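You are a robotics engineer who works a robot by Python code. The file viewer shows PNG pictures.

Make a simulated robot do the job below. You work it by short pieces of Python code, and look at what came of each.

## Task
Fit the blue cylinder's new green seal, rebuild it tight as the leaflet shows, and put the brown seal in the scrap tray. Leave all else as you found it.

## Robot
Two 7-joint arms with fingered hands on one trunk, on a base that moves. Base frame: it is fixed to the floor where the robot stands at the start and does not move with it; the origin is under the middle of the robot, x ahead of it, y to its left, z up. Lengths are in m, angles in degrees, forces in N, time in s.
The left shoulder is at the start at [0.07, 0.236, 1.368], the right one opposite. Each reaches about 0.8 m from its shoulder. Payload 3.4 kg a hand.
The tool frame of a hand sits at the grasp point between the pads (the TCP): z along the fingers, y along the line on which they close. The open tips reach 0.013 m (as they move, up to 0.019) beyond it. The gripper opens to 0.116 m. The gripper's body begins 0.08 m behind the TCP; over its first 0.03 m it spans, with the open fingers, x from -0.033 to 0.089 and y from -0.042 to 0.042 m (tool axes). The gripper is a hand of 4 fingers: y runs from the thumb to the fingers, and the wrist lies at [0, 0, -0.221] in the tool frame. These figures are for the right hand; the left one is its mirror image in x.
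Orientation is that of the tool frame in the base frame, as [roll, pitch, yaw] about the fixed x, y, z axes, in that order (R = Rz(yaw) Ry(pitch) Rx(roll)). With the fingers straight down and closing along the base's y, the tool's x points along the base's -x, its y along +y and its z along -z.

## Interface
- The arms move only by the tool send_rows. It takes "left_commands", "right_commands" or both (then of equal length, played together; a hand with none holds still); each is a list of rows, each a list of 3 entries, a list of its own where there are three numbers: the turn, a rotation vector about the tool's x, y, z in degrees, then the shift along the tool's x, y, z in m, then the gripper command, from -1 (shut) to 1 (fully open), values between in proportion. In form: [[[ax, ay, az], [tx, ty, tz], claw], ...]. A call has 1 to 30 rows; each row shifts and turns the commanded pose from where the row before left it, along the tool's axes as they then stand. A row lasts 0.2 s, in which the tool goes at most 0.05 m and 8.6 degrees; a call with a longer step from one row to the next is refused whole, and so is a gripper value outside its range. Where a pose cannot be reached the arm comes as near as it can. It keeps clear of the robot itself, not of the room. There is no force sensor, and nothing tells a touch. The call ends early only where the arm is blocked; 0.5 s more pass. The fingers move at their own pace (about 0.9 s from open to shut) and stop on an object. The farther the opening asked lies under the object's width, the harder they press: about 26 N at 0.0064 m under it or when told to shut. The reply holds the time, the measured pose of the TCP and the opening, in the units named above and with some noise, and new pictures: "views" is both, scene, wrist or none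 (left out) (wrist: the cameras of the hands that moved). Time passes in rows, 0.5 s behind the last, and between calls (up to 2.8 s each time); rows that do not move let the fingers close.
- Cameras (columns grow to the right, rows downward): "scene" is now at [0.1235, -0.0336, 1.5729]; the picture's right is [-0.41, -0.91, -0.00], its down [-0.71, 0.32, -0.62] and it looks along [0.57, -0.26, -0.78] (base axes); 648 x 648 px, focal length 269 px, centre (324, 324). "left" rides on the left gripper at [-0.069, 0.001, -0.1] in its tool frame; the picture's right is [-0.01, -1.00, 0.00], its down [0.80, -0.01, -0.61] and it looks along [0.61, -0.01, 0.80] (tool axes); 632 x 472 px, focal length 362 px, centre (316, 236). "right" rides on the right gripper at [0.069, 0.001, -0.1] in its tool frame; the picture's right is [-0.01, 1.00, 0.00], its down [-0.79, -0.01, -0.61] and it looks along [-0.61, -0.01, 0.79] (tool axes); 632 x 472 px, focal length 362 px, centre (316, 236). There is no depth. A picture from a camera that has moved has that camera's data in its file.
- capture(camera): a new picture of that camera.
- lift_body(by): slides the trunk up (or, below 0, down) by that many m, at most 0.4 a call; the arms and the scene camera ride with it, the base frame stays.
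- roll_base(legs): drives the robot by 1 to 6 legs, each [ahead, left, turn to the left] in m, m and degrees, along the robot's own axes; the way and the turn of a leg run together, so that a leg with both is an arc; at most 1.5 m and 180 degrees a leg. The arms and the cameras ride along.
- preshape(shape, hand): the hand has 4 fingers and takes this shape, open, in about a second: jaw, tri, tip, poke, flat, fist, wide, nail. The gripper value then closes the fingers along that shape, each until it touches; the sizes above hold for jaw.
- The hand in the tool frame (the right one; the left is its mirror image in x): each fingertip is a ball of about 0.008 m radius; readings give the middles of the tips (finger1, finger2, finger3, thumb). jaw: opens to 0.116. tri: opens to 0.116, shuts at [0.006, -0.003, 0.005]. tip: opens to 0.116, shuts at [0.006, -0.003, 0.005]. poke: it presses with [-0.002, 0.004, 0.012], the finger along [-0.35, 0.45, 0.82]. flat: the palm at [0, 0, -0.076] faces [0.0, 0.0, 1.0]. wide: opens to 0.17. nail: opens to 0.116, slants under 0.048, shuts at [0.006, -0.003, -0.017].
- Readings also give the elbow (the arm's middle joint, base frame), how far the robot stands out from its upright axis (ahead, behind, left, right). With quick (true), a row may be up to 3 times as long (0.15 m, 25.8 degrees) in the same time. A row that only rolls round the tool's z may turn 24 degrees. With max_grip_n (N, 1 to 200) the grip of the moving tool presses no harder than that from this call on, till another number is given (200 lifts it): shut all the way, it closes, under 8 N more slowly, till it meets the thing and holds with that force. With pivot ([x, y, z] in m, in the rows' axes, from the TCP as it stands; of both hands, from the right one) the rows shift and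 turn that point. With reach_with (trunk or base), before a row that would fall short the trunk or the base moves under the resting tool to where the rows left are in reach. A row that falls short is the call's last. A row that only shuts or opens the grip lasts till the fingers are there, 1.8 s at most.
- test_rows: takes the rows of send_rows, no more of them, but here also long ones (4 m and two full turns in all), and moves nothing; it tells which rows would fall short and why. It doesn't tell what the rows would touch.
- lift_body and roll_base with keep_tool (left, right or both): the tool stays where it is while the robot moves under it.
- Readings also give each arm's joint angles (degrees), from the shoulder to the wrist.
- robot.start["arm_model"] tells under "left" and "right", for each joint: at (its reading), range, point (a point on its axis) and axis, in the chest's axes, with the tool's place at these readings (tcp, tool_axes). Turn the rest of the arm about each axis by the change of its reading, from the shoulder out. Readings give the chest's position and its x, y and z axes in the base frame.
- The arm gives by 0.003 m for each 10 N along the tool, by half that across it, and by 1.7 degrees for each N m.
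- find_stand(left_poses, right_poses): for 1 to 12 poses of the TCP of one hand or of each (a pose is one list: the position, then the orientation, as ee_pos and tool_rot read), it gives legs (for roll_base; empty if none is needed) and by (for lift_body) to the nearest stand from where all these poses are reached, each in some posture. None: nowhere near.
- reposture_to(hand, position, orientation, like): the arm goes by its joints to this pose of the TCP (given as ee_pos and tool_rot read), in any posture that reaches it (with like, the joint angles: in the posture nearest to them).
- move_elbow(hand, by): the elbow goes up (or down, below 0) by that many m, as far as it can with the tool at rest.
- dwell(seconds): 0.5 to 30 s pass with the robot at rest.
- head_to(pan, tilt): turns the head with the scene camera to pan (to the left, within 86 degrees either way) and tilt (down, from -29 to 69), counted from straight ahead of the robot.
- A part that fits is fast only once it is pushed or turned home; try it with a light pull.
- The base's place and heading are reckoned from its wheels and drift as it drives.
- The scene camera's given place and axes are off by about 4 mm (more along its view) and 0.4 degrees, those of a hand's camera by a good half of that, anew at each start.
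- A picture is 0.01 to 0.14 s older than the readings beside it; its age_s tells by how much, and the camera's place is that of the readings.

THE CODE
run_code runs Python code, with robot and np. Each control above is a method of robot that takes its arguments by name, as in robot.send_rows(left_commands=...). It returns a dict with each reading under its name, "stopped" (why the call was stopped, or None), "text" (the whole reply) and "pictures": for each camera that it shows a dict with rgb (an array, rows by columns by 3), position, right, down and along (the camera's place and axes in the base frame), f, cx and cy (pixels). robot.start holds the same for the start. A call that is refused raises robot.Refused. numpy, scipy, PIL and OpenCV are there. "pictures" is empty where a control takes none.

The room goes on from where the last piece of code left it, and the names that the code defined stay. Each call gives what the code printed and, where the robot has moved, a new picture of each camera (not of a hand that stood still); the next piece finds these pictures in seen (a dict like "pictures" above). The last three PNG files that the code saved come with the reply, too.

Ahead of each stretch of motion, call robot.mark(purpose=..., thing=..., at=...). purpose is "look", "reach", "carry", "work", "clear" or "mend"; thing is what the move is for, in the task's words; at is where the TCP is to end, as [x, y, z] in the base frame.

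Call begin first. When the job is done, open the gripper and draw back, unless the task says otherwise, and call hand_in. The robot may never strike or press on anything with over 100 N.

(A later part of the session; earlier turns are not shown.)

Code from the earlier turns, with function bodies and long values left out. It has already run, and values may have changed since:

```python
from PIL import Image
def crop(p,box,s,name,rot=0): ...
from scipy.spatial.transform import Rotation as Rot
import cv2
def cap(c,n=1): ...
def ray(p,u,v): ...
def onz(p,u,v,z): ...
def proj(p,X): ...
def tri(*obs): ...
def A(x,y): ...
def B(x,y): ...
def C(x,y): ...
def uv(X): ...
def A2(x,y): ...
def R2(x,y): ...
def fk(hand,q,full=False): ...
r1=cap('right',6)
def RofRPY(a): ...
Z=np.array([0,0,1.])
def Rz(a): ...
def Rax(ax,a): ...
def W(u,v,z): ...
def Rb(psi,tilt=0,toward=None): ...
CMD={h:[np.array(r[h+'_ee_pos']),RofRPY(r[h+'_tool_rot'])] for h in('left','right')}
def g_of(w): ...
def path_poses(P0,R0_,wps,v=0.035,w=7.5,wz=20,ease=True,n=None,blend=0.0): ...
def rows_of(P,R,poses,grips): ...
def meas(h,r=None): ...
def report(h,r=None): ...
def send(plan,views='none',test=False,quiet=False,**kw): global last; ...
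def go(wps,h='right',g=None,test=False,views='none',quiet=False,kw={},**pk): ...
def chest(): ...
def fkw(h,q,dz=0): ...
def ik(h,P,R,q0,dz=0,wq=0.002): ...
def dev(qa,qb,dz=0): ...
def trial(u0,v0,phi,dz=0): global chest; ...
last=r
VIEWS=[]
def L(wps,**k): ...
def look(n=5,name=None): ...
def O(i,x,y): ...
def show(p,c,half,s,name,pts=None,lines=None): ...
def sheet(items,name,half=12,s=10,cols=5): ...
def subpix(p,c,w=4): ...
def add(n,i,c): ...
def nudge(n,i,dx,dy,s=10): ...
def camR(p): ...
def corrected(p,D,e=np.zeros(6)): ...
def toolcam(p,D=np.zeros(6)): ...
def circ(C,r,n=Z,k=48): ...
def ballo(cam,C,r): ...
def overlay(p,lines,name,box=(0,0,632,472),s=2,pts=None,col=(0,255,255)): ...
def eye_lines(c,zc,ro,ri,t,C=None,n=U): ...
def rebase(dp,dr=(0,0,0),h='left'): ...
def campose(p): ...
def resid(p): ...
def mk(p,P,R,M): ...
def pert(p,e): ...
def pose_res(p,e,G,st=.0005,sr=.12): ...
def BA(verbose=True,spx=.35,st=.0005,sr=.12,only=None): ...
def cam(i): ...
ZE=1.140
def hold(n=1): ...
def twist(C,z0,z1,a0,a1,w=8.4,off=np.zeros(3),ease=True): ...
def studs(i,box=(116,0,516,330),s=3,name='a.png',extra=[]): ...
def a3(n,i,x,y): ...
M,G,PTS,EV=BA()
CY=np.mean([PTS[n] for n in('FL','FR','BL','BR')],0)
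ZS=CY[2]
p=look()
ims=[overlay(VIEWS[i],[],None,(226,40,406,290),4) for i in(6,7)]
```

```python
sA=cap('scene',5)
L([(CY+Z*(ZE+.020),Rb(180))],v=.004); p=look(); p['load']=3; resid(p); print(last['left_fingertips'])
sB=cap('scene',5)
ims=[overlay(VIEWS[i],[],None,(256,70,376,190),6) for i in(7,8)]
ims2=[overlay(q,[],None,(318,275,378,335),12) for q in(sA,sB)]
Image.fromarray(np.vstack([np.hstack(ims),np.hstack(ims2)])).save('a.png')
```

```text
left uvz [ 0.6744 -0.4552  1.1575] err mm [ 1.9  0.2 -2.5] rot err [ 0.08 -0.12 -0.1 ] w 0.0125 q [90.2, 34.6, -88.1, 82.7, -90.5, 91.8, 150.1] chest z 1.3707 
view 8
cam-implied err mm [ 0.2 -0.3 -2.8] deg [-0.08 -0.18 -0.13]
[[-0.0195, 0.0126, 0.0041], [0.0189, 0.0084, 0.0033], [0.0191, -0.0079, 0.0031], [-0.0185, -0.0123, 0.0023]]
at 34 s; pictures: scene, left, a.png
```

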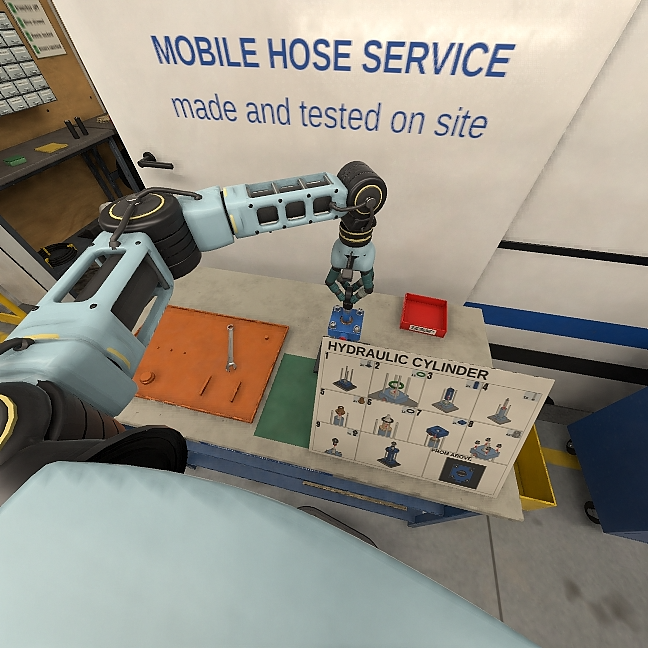

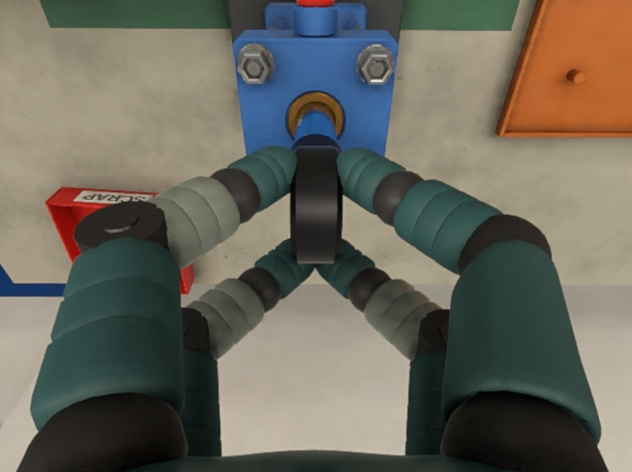

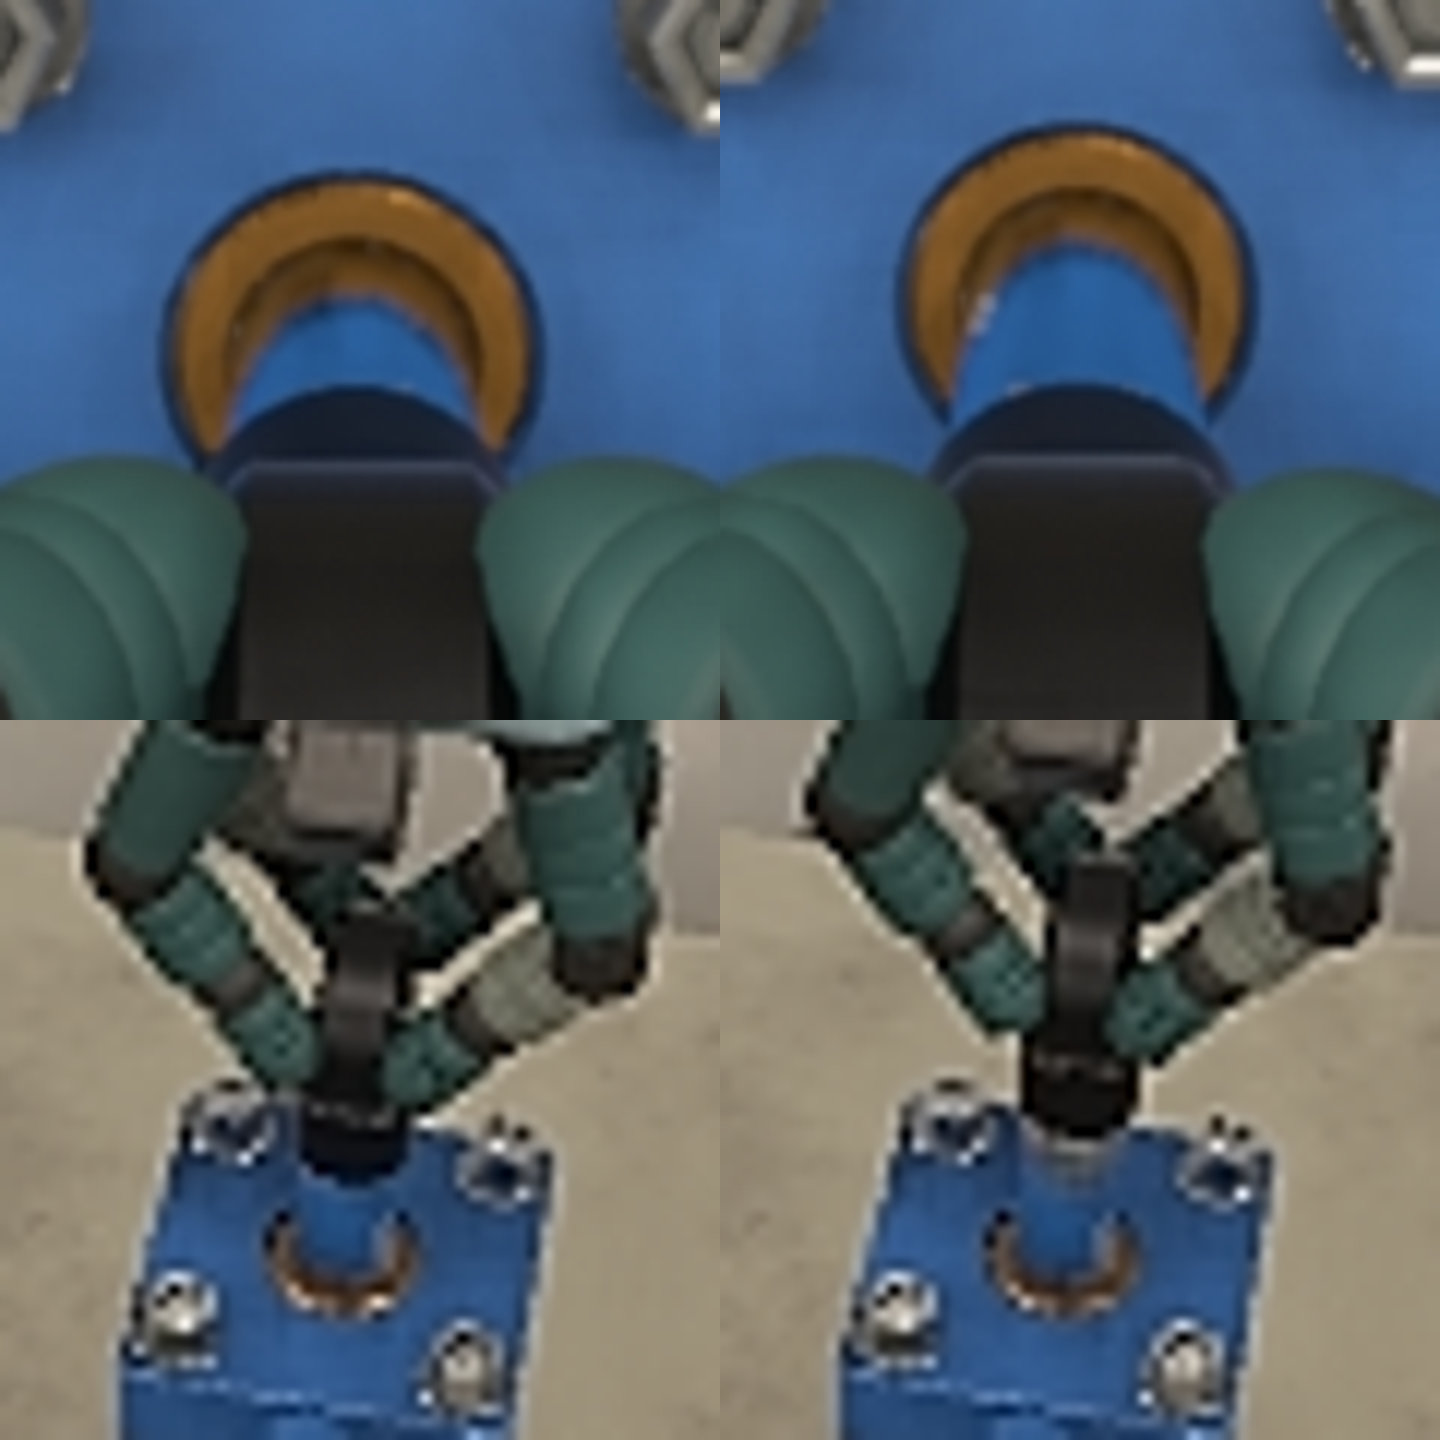

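```python
robot.mark(purpose='work',thing='rod eye (push rod back, unscrew)',at=(CY+Z*ZE).tolist())
L([(CY+Z*(ZE+.006),Rb(180))],v=.005); p=look(); p['load']=3; resid(p)
def fkrel(i):
    p=VIEWS[i]; P,R,_=fkw('left',p['q']); Pc,Rc=p['cmd']; return np.round(uv(P-Pc)*1000,1),np.round(np.degrees(Rot.from_matrix(R@Rc.T).as_rotvec()),2)
for i in range(len(VIEWS)): print(i,fkrel(i),np.round(np.degrees(Rot.from_matrix(campose(VIEWS[i])[1]@VIEWS[i]['cmd'][1].T).as_rotvec()),2))
ims=[overlay(VIEWS[i],[],None,(226,40,406,290),4) for i in(7,9)]
Image.fromarray(np.hstack(ims)).save('a.png')
```

```text
left uvz [ 0.6739 -0.4557  1.1464] err mm [ 1.4 -0.2  0.4] rot err [ 0.08 -0.12 -0.2 ] w 0.0126 q [89.1, 34.4, -88.6, 82.1, -91.2, 90.7, 149.7] chest z 1.3701 
view 9
cam-implied err mm [-0.1 -0.1  0.9] deg [ 0.09 -0.1  -0.15]
0 (array([-1.6,  2.4,  2.8]), array([-0.15, -0.09, -0.11])) [-0.15 -0.09 -0.17]
1 (array([-0.6,  3. ,  1.3]), array([-0.05,  0.1 ,  0.03])) [ 0.08  0.03 -0.18]
2 (array([-1.1,  3.6,  0. ]), array([-0.07, -0.15,  0.07])) [ 0.01 -0.17  0.08]
3 (array([-1.7,  2.6,  1.4]), array([-0.28, -0.13,  0.03])) [-0.2  -0.06  0.14]
4 (array([-0.9,  2.9, -0.7]), array([-0.06,  0.11, -0.37])) [-0.06  0.12 -0.36]
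5 (array([-1.3,  3. ,  2. ]), array([ 0.01,  0.07, -0.07])) [ 0.19  0.16 -0.19]
6 (array([-0.6,  4. ,  0.6]), array([-0.01, -0.29,  0.03])) [ 0.13 -0.19  0.04]
7 (array([-1.1,  3.5,  0.2]), array([-0.02, -0.29, -0.06])) [ 0.09 -0.06 -0.13]
8 (array([-1.9,  2.7, -0. ]), array([-0.11, -0.32, -0.16])) [-0.08 -0.18 -0.13]
9 (array([-0.2,  3.2,  2.1]), array([ 0.  , -0.22, -0.16])) [ 0.09 -0.1  -0.15]
at 35 s; pictures: scene, left, a.png
```

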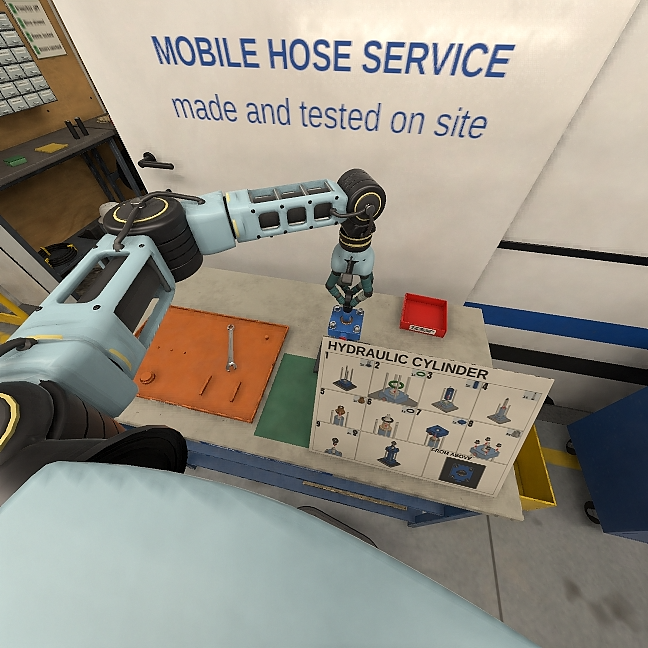

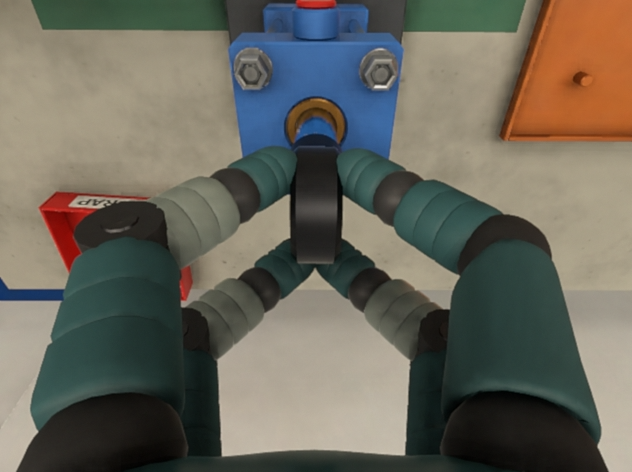

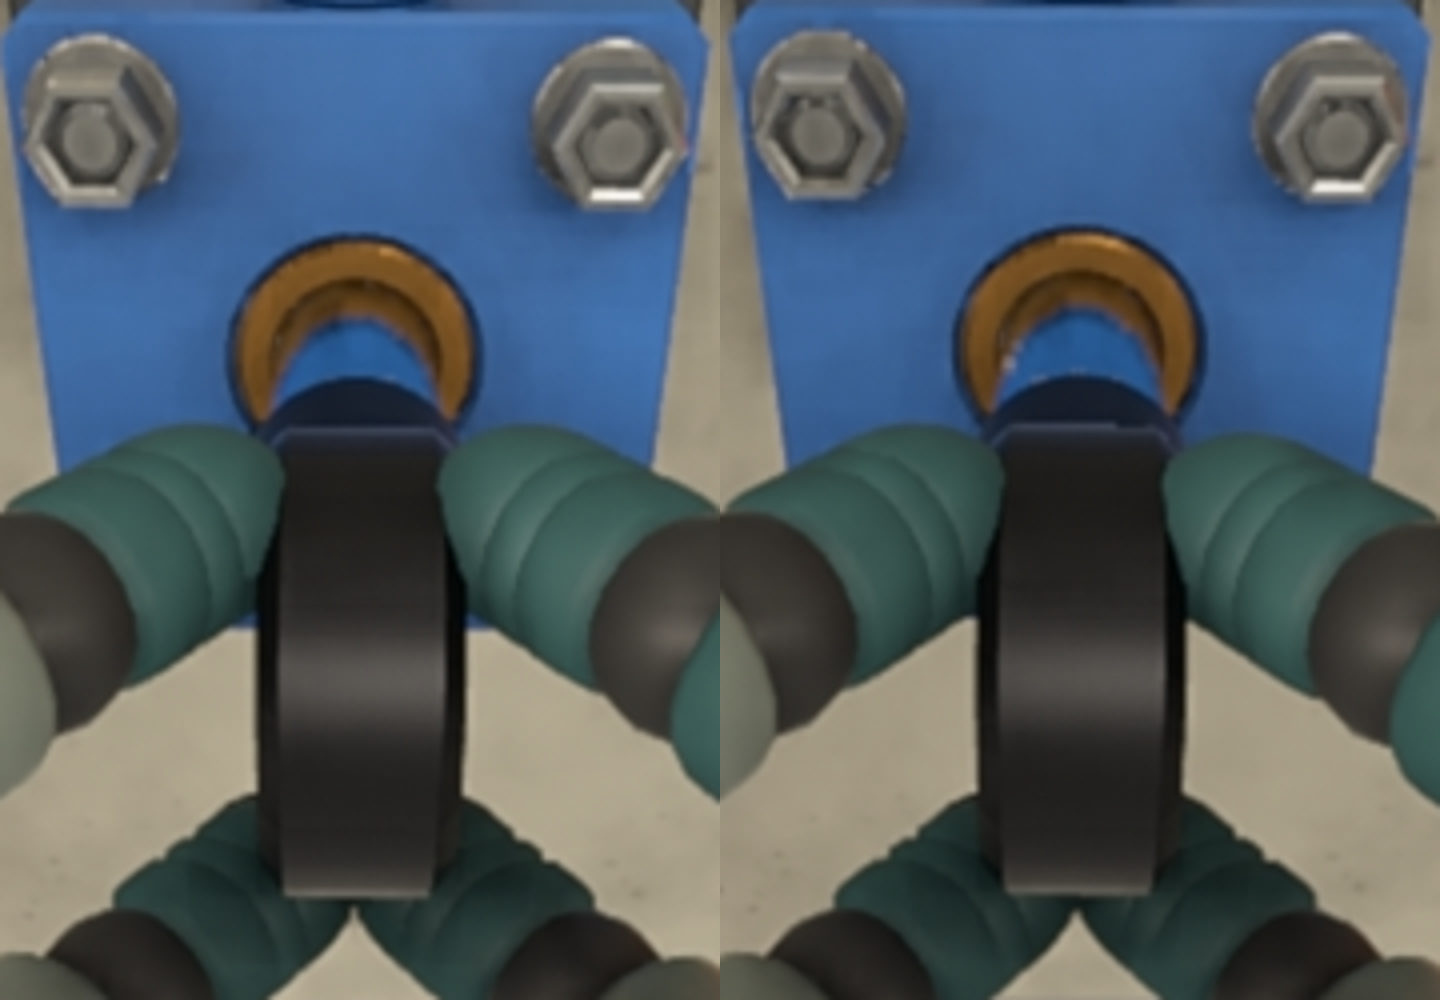

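```python
def roll(a0,a1,P,w=22):
    n=int(np.ceil(abs(a1-a0)/w+1)); wt=np.ones(n)
    if n>=3: wt[0]=wt[-1]=.55
    return [(np.array(P),Rb(a0+(a1-a0)*x)) for x in np.cumsum(wt)/wt.sum()]
def seq(*parts):
    poses=[];gr=[]
    for ps,g in parts:
        poses+=list(ps); gr+=([g]*len(ps) if np.isscalar(g) else list(g))
    return {'left':(poses,gr)}
P=CY+Z*(ZE+.0005); go_=g_of(.042)
send(seq(([(CY+Z*(ZE+.003),Rb(180)),(P,Rb(180))],-1),([(P,Rb(180))],go_),(roll(180,0,P),go_)))
p=look(); studs(len(VIEWS)-1,name='a.png')
send(seq(([(P,Rb(0))],-1),(twist(CY,ZE+.0005,ZE+.004,0,180),-1)))
p=look(); p['load']=3; resid(p); studs(len(VIEWS)-1,name='b.png'); print(last['left_fingertips'])
```

```text
left uvz [ 0.6728 -0.4566  1.1418] err mm [ 0.3 -1.2  1.3] rot err [-0.27  0.16 -0.3 ] w 0.0418 q [89.0, 34.5, -89.2, 82.0, -90.8, 89.8, -30.7] chest z 1.3682 
view 10
left uvz [ 0.6723 -0.4553  1.1436] err mm [-0.2  0.1 -0.4] rot err [-0.08  0.12 -0.1 ] w 0.0074 q [89.7, 34.6, -89.9, 82.1, -90.2, 89.7, 149.6] chest z 1.3679 
view 11
cam-implied err mm [-2.9  0.3 -0.7] deg [-0.11  0.03 -0.13]
[[-0.0185, 0.0082, 0.0031], [0.0194, 0.014, 0.0035], [0.0186, -0.0125, 0.0038], [-0.0181, -0.007, 0.0029]]
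at 45 s; pictures: scene, left, a.png, b.png
```

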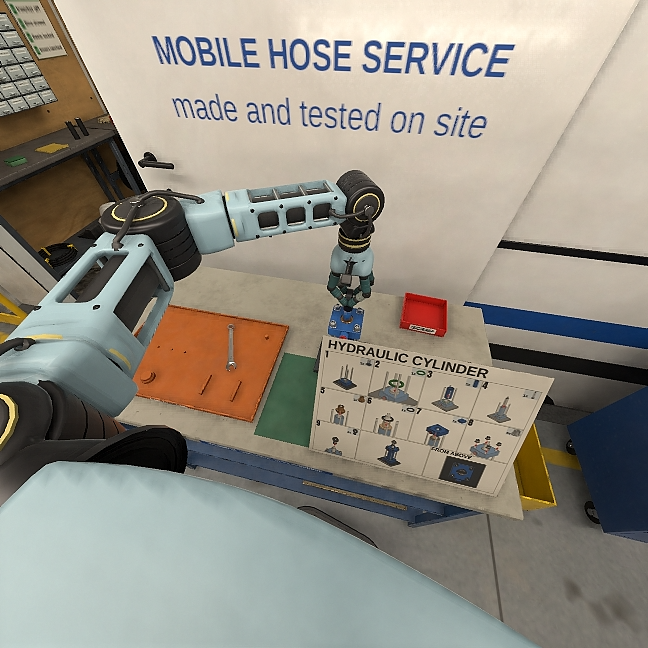

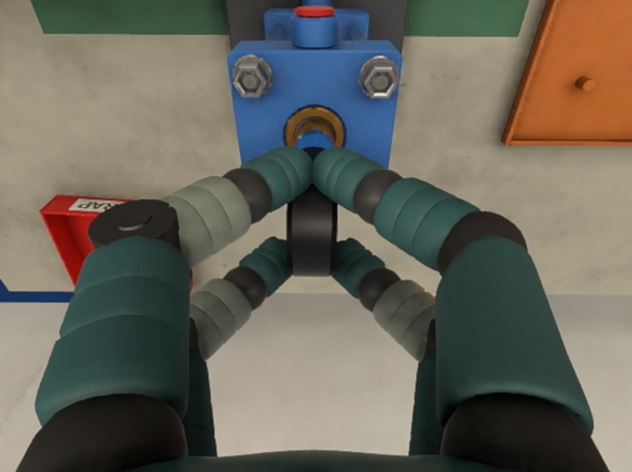

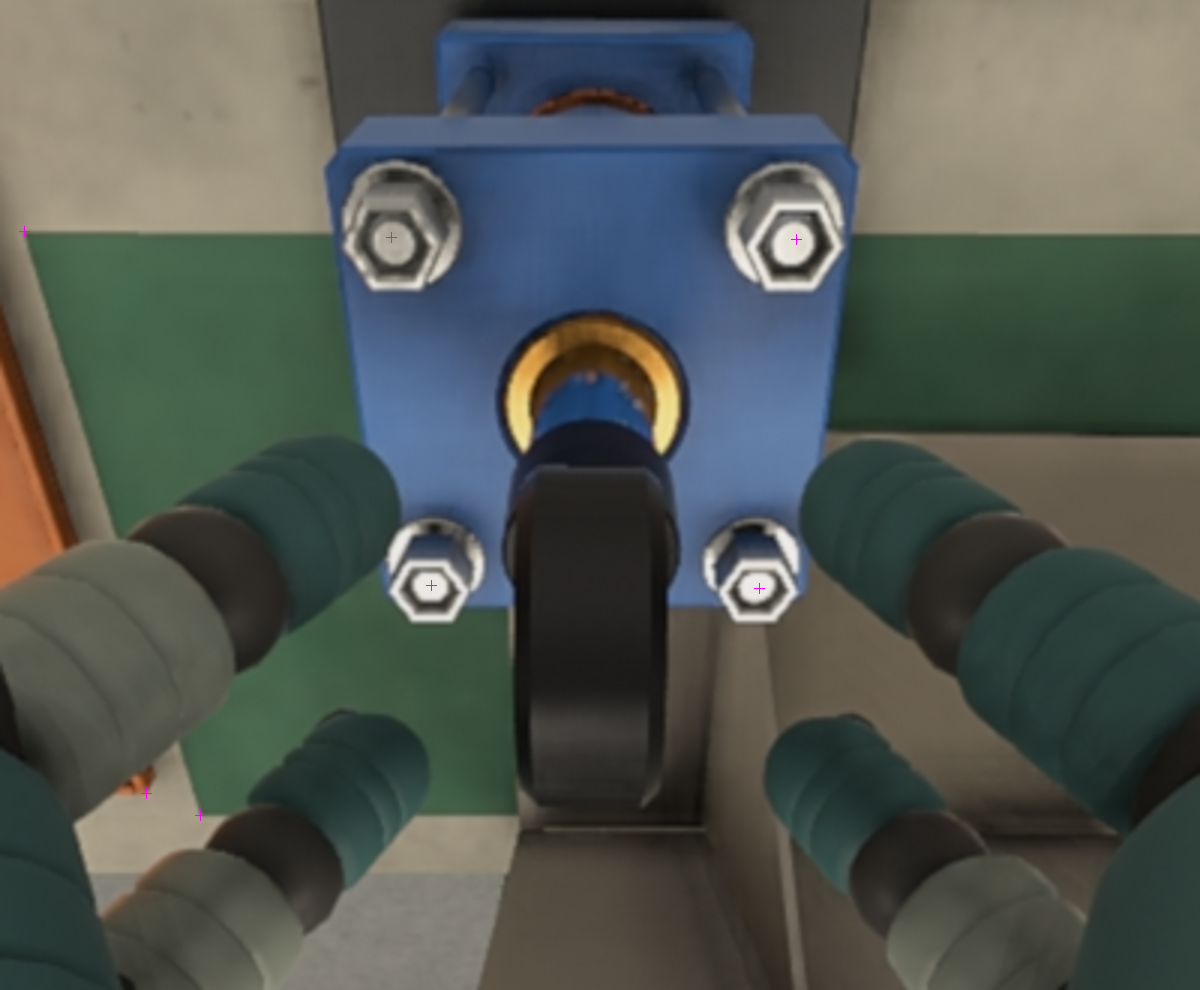

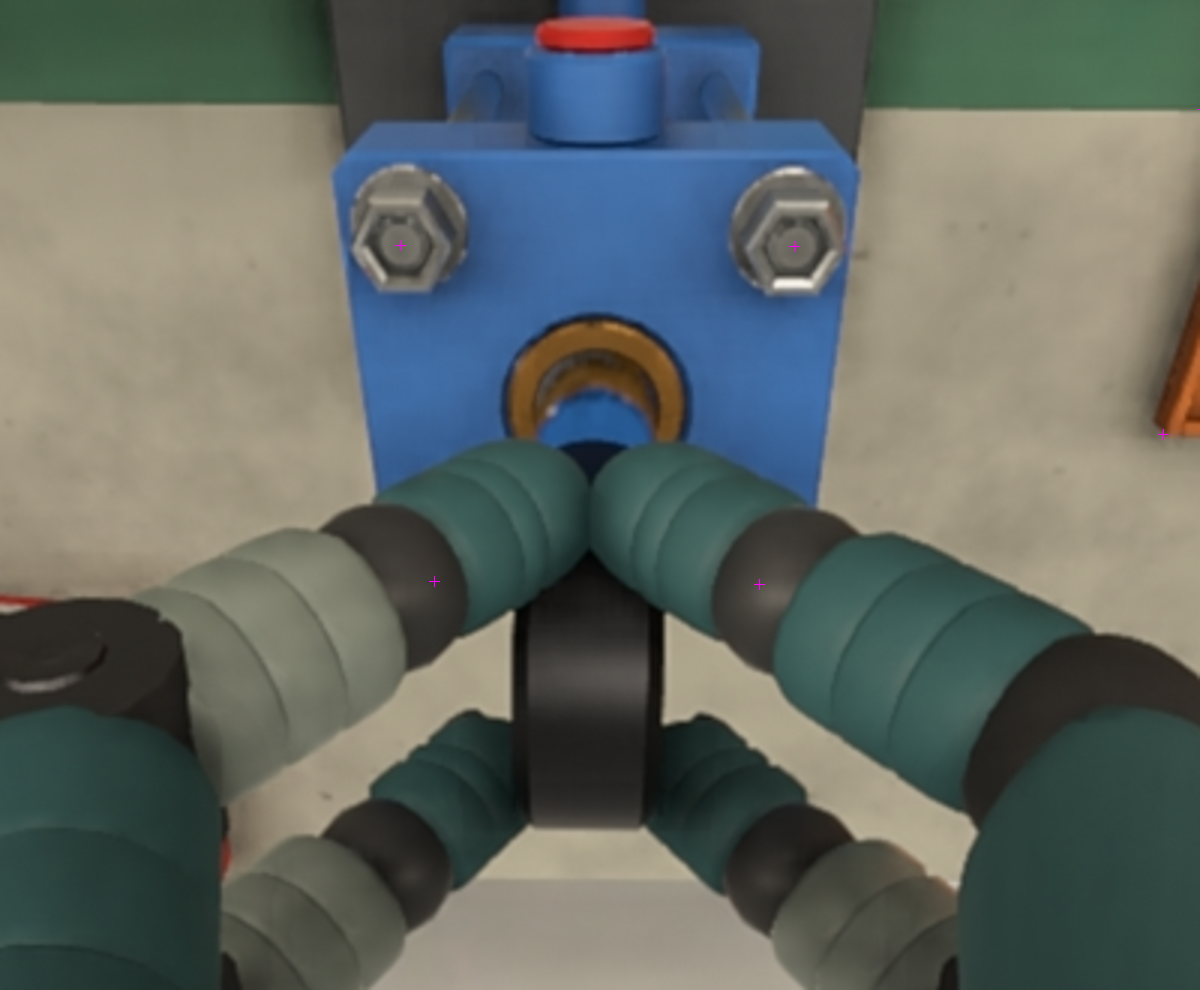

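```python
robot.mark(purpose='work',thing='rod eye (light pull)',at=(CY+Z*(ZE+.016)).tolist())
L([(CY+Z*(ZE+.016),Rb(180))],v=.004); p=look(); p['load']=3; resid(p); print(last['left_fingertips'])
sB=cap('scene',6)
ims=[overlay(VIEWS[i],[],None,(256,70,376,190),6) for i in(11,12)]
ims2=[overlay(q,[],None,(318,275,378,335),12) for q in(sA,sB)]
Image.fromarray(np.vstack([np.hstack(ims),np.hstack(ims2)])).save('a.png')
```

```text
left uvz [ 0.6735 -0.4542  1.1521] err mm [ 1.   1.2 -3.9] rot err [-0.08  0.12  0.1 ] w 0.0074 q [90.5, 34.8, -89.4, 82.5, -89.8, 90.7, 150.1] chest z 1.368 
view 12
cam-implied err mm [-0.9  0.7 -4.7] deg [-0.16  0.17  0.06]
[[-0.0186, 0.0098, 0.0038], [0.0194, 0.014, 0.0035], [0.0186, -0.0125, 0.0038], [-0.0186, -0.006, 0.0039]]
at 47 s; pictures: scene, left, a.png
```

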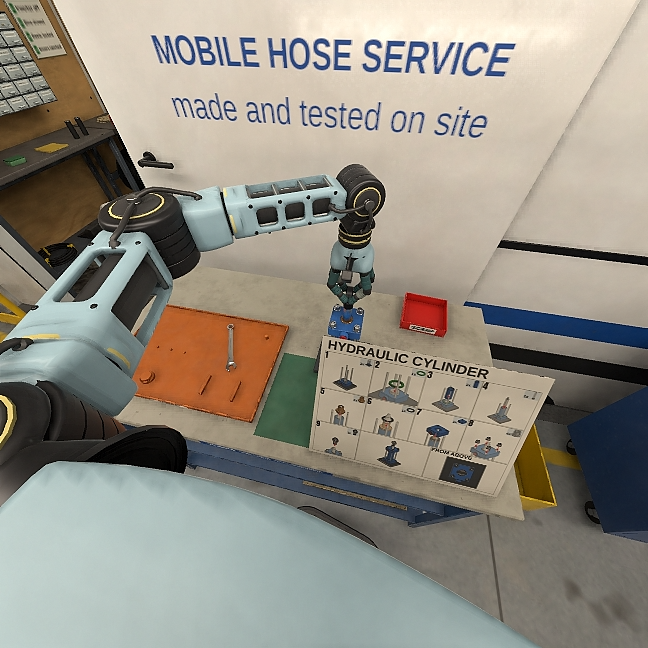

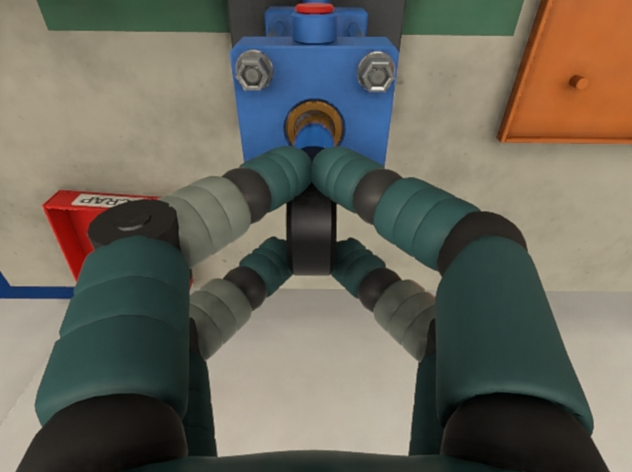

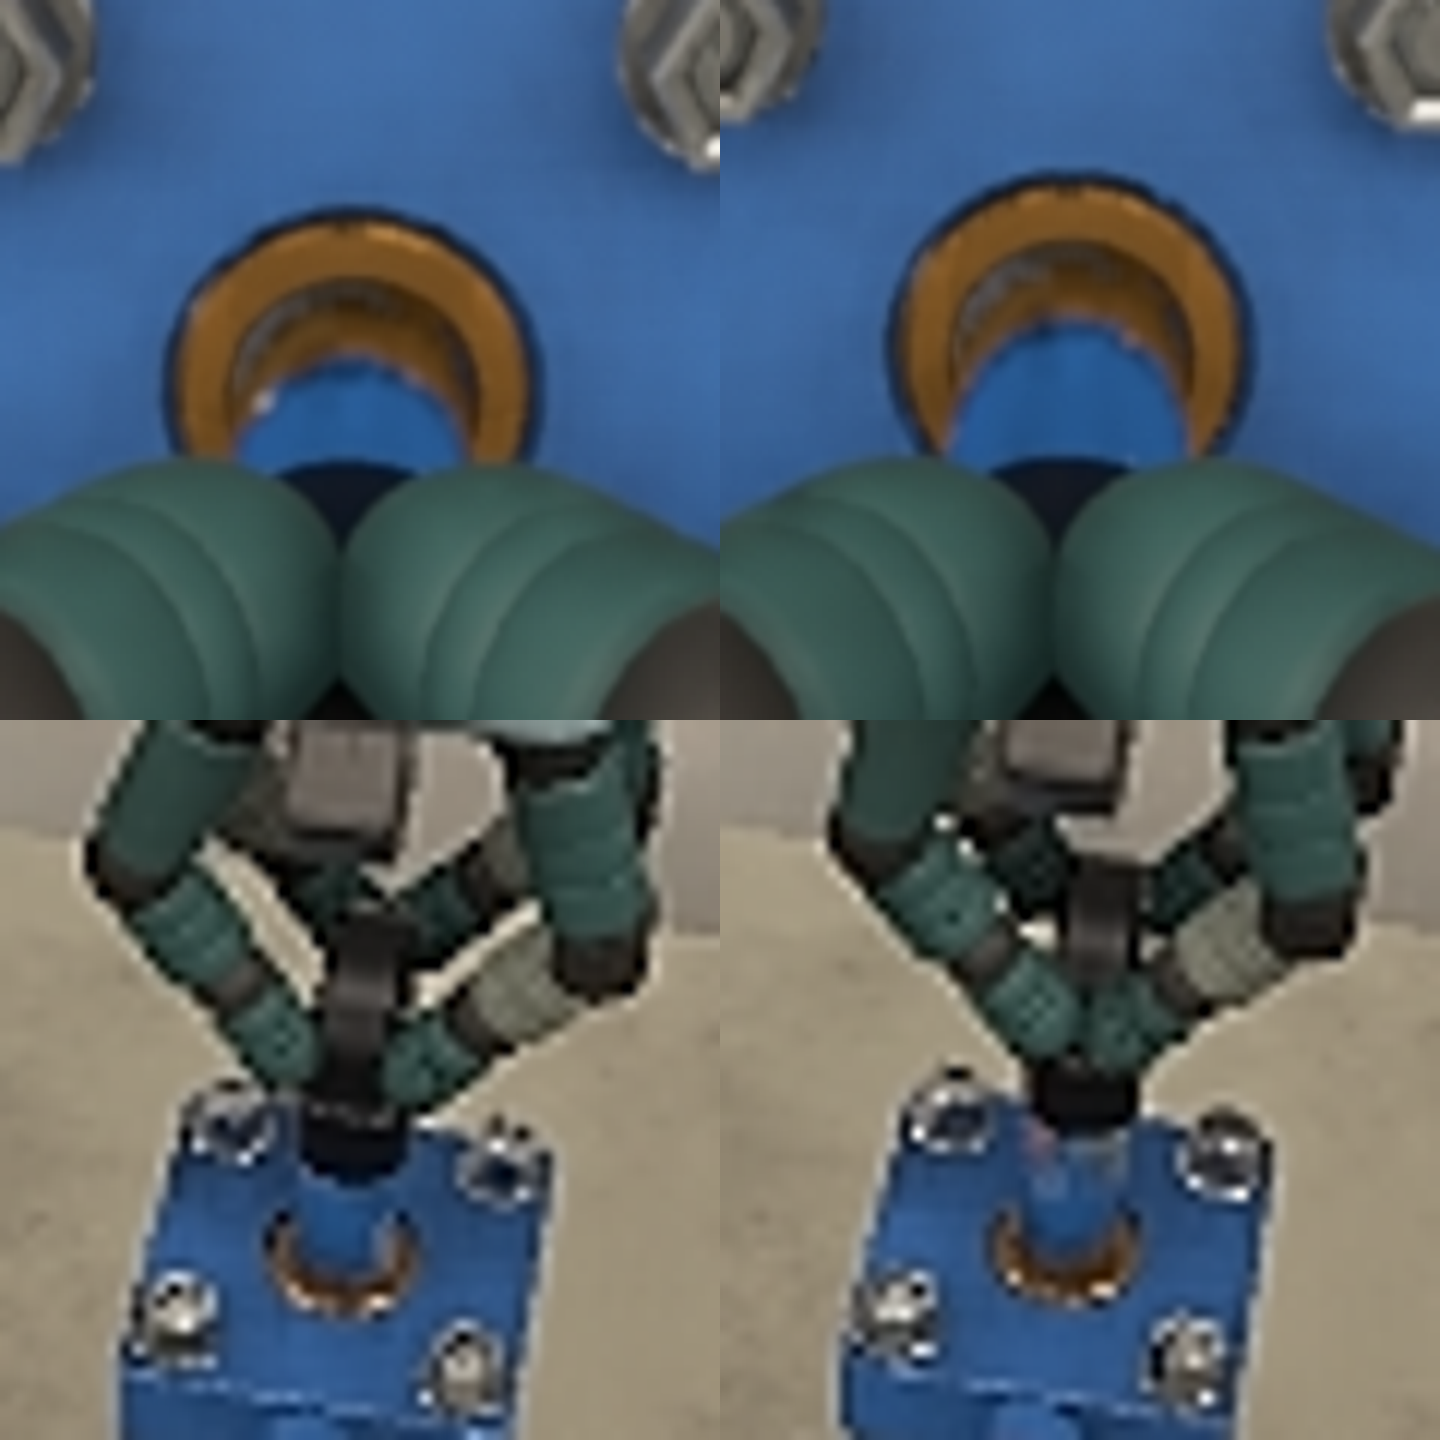

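```python
ims=[]
for i in range(3,13):
    a=VIEWS[i]['rgb'][95:160,285:345].astype(np.float32)
    a=cv2.resize(a,None,fx=5,fy=5,interpolation=cv2.INTER_CUBIC)
    hp=a-cv2.GaussianBlur(a,(0,0),14)
    im=np.clip(a*0.8+hp*3+20,0,255).astype(np.uint8); cv2.putText(im,str(i),(3,14),0,.5,(255,255,0),1); ims.append(im)
Image.fromarray(np.vstack([np.hstack(ims[:5]),np.hstack(ims[5:])])).save('a.png')
# leaflet, rectified from the right camera
big=cv2.resize(r1['rgb'],None,fx=1,fy=1)
crop(r1,(425,40,485,100),12,'b.png',180); crop(r1,(145,90,215,160),12,'c.png',180)
```

```text
at 47 s; pictures: a.png, b.png, c.png
```

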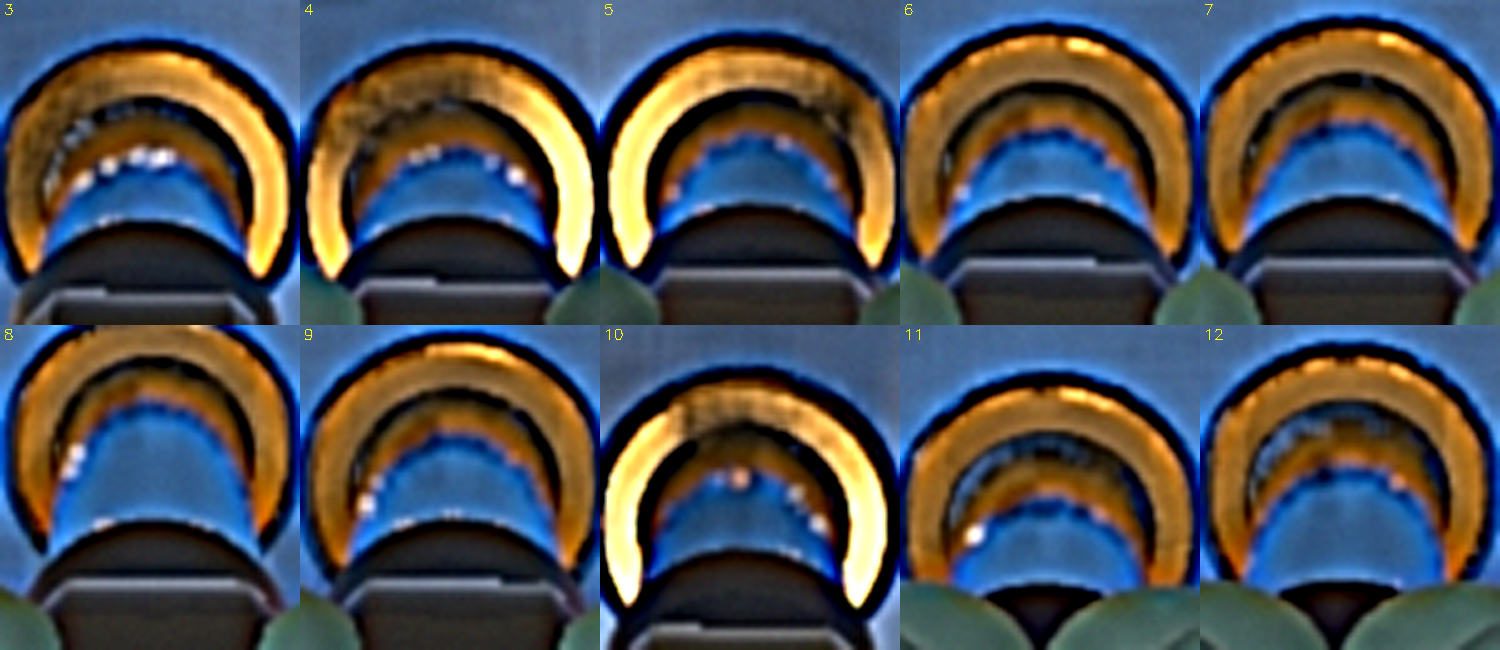

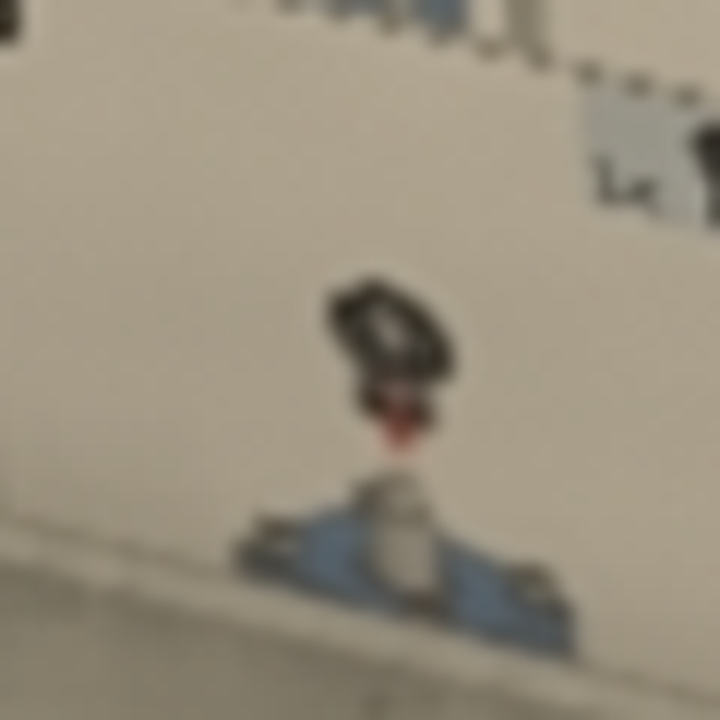

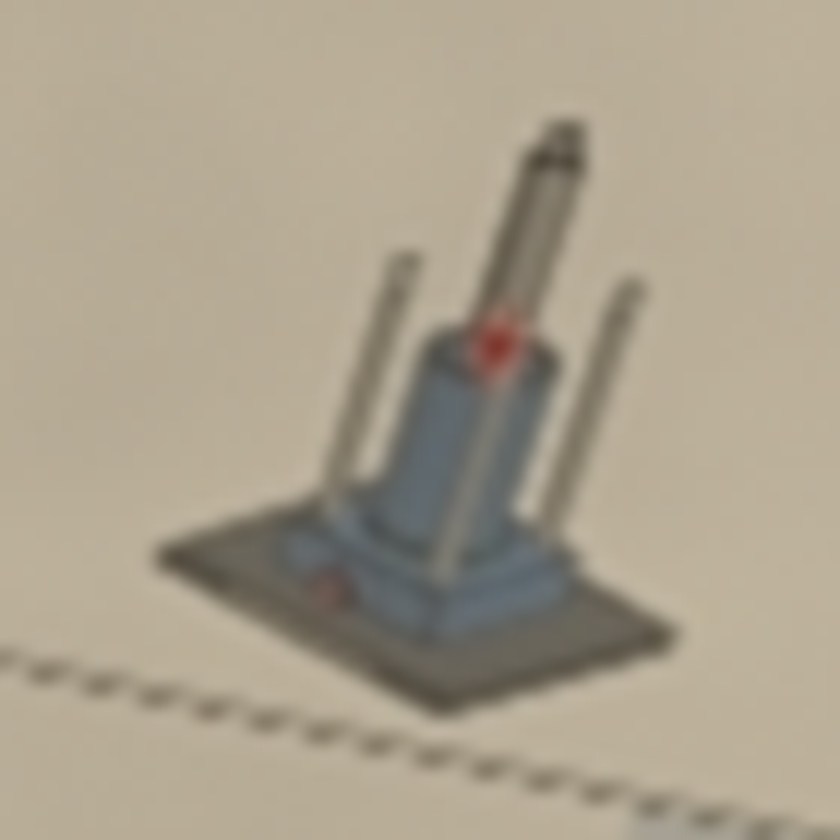

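```python
from scipy.ndimage import map_coordinates
def discfit(p,X,cm,r_in=.0022,r_out=.0040):
    "centre of a stud's top disc by radial edge search"
    g=cv2.cvtColor(p['rgb'],cv2.COLOR_RGB2GRAY).astype(float); c0=proj(cm,X)
    best=None
    ring=lambda r: proj(cm,circ(X,r,k=24))[:-1]-c0
    a,b=ring(r_in),ring(r_out)
    for dx in np.arange(-4,4.01,.1):
        for dy in np.arange(-4,4.01,.1):
            c=c0+[dx,dy]
            v=map_coordinates(g,((c+a)-.5).T[::-1],order=1).mean()-map_coordinates(g,((c+b)-.5).T[::-1],order=1).mean()
            if best is None or v>best[0]: best=(v,c)
    return tuple(best[1])
a3('BL',10,391,241);a3('BR',10,793,243);a3('FL',10,431,587);a3('FR',10,758,588)
add('matBL',10,subpix(VIEWS[10],(125,77.5)));add('matFL',10,subpix(VIEWS[10],(183,271.5)))
M,G,PTS,EV=BA(verbose=False); print(M*1000,uv(G[:3])*1000,uv(EV[3][:3])*1000,uv(EV[10][:3])*1000)
for i in(3,10):
    p=VIEWS[i]; g=p['rgb'].astype(float).mean(2)
    print(i,'col',g[136:160,309:317].mean(1).round(0)); print(g[258:274,309:317].mean(1).round(0))
    for row in(205,235): print('row',row,g[row:row+5,282:295].mean(0).round(0),g[row:row+5,332:344].mean(0).round(0))
```

```text
[-2.273  -0.4577 -0.0026 -0.74   -1.7363 -0.4132] [-0.0825 -0.2226  0.2417] [-0.822  -0.2046  0.4307] [ 0.3618 -0.4164  0.6944]
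3 col [85. 85. 77. 47. 30. 30. 30. 30. 30. 29. 29. 29. 28. 28. 28. 28. 26. 36.
 55. 49. 39. 35. 32. 31.]
[ 38.  37.  36.  36.  37.  41.  48.  79. 119. 128. 127. 126. 126. 126.
 127. 128.]
row 205 [154. 152. 151. 157. 153.  87.  28.  28.  30.  30.  35.  48.  50.] [46. 28. 25. 26. 23. 34. 67. 92. 93. 91. 90. 90.]
row 235 [110. 109. 110. 113. 111.  78.  40.  28.  31.  31.  30.  25.  23.] [ 26.  24.  23.  20.  34.  81. 122. 126. 123. 121. 121. 121.]
10 col [67. 67. 66. 55. 35. 27. 28. 28. 28. 28. 28. 27. 26. 25. 25. 26. 26. 26.
 24. 35. 57. 52. 42. 39.]
[42. 41. 39. 40. 40. 40. 40. 38. 34. 32. 32. 32. 33. 35. 36. 32.]
row 205 [ 66.  66.  64.  88. 120.  72.  18.  16.  18.  18.  24.  33.  34.] [31. 21. 18. 18. 17. 15. 46. 84. 85. 81. 81. 81.]
row 235 [63. 62. 61. 62. 60. 34. 16. 18. 19. 18. 30. 52. 55.] [33. 25. 25. 25. 23. 37. 65. 71. 69. 68. 66. 64.]
at 47 s; pictures: none, as the robot has not moved
```

```python
robot.mark(purpose='work',thing='rod eye (pull off)',at=(CY+Z*(ZE+.075)).tolist())
def zerr():
    p=cap('left'); P,R=campose(p); return ((P[2]+meas('left')[0][2])/2-CMD['left'][0][2])*1000
off=W(.001,0,0)
for dz in(.040,.050,.057,.064,.071,.078,.085):
    L([(CY+off+Z*(ZE+dz),Rb(180))],v=.008,quiet=True); e=zerr(); print(dz,round(e,1),last['left_grip_width'])
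    if e<-6.0: break
p=look(); p['load']=4; resid(p); print(last['left_fingertips'])
sB=cap('scene',6)
ims=[overlay(VIEWS[-1],[],None,(226,40,406,290),4)[:960,:720],overlay(sB,[],None,(318,250,378,330),12)]
Image.fromarray(np.hstack(ims)).save('a.png')
```

```text
0.04 -4.4 0.0076
0.05 -2.9 0.0076
0.057 -4.4 0.0076
0.064 -4.7 0.0075
0.071 -11.3 0.0074
view 13
cam-implied err mm [ -0.7   0.5 -11.3] deg [ 0.08  0.31 -0.14]
[[-0.0191, 0.0087, 0.0035], [0.0194, 0.014, 0.0035], [0.0186, -0.0125, 0.0038], [-0.0186, -0.006, 0.0039]]
at 51 s; pictures: scene, left, a.png
```

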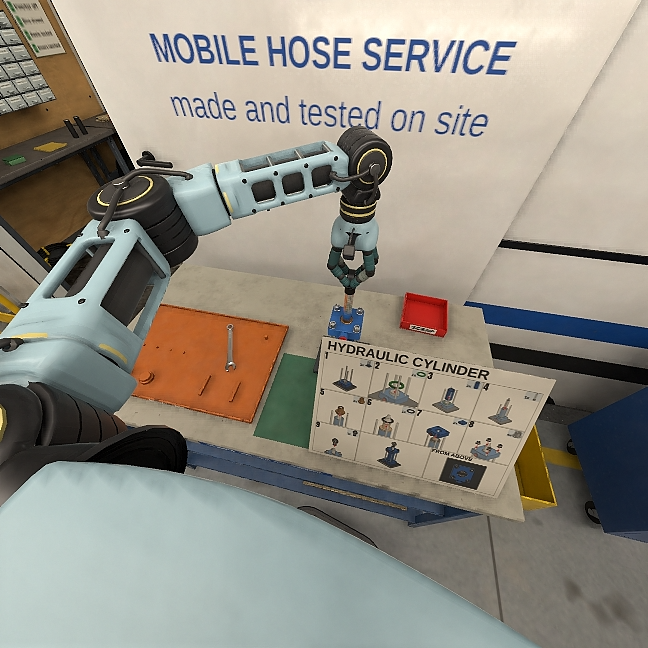

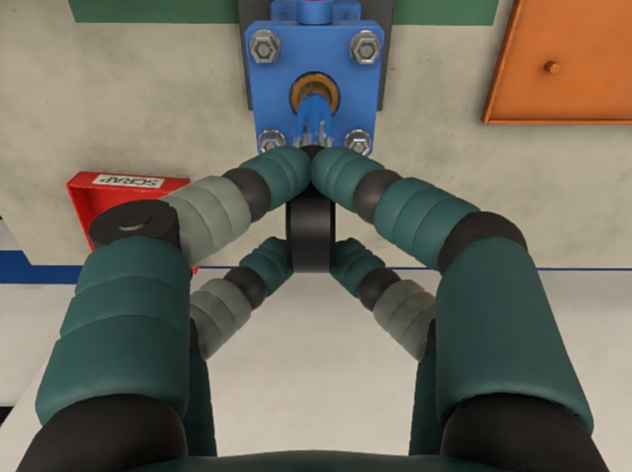

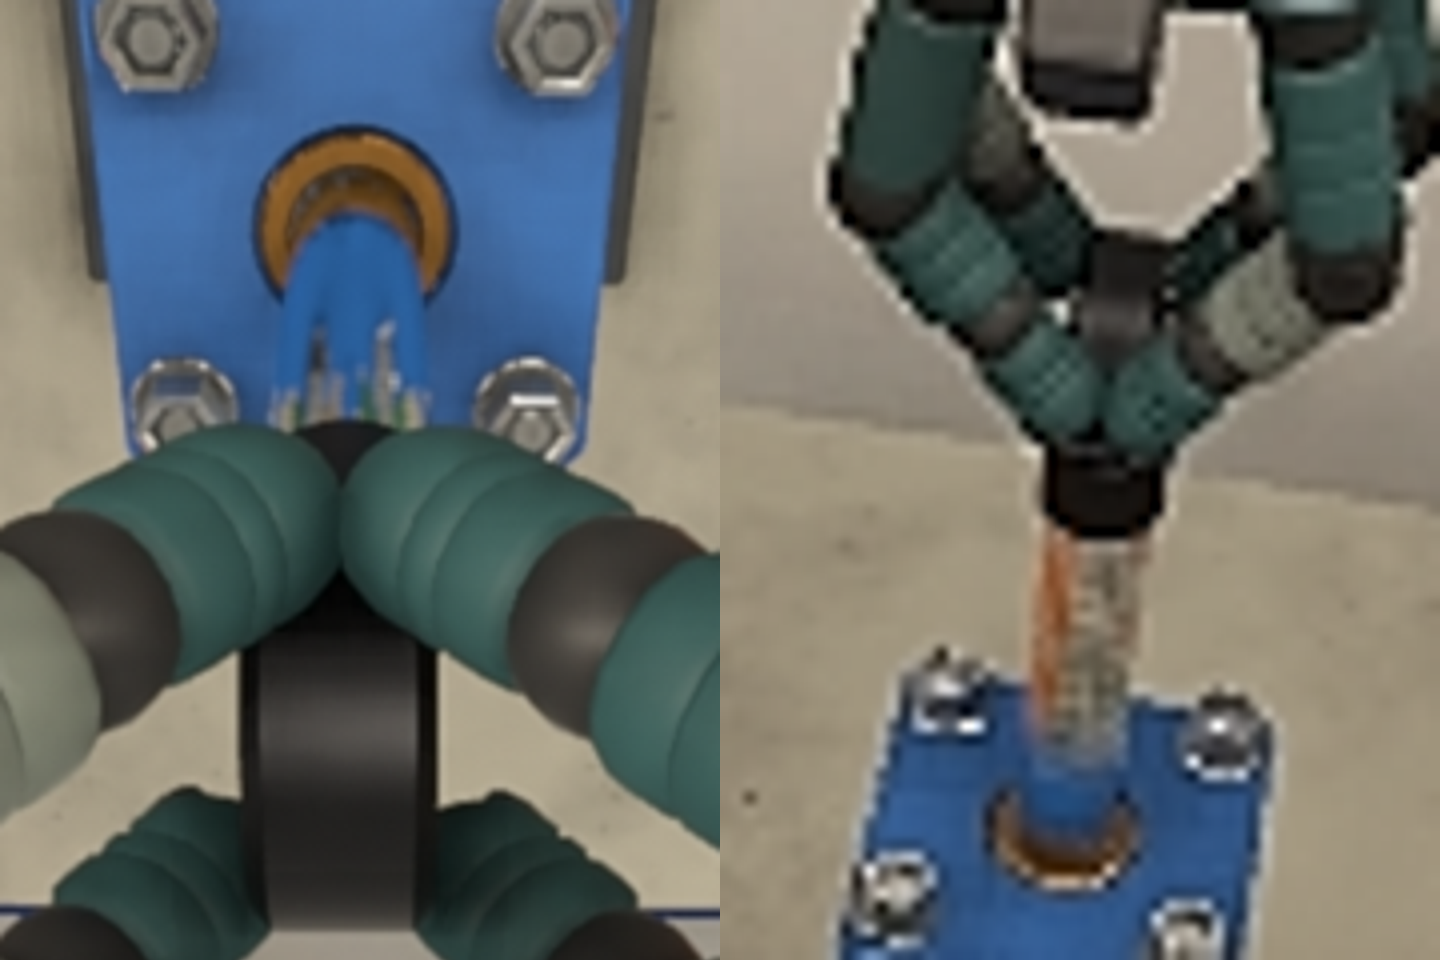

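```python
robot.mark(purpose='work',thing='rod eye (turn back clockwise)',at=(CY+Z*(ZE+.067)).tolist())
L([(CY+Z*(ZE+.067),Rb(180))],v=.004); p=look(); p['load']=5; resid(p)
send({'left':(twist(CY,ZE+.067,ZE+.067,180,90),-1)}); p=look(); p['load']=5; resid(p); print(last['left_fingertips'])
ims=[overlay(VIEWS[i],[],None,(226,20,406,290),4,pts=[proj(cam(i),PTS[n]) for n in('FL','FR','BL','BR')]) for i in(14,15)]
Image.fromarray(np.hstack(ims)).save('a.png')
for i in(13,14,15): print(fkrel(i))
```

```text
left uvz [ 0.6738 -0.4543  1.1998] err mm [ 1.3  1.2 -7.2] rot err [-0.05  0.22 -0.1 ] w 0.0074 q [94.9, 34.3, -86.8, 81.8, -86.9, 96.3, 149.8] chest z 1.3676 
view 14
cam-implied err mm [ 0.1  0.8 -6.2] deg [-0.03  0.31 -0.27]
left uvz [ 0.6758 -0.4543  1.2015] err mm [ 3.3  1.1 -5.5] rot err [-0.05  0.22  0.1 ] w 0.0072 q [93.7, 34.0, -84.8, 81.4, -88.3, 97.4, 60.0] chest z 1.3676 
view 15
cam-implied err mm [ 1.  2. -4.] deg [-0.    0.25  0.14]
[[-0.0191, 0.0087, 0.0035], [0.0191, 0.0133, 0.0052], [0.0186, -0.0129, 0.0042], [-0.0189, -0.006, 0.0013]]
(array([-2.5,  3. , -9.4]), array([-0.07,  0.13, -0.15]))
(array([-1.5,  3.1, -4.9]), array([-0.17,  0.1 , -0.16]))
(array([ 0.2,  2.8, -3.3]), array([-0.18, -0.1 ,  0.19]))
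at 54 s; pictures: scene, left, a.png
```

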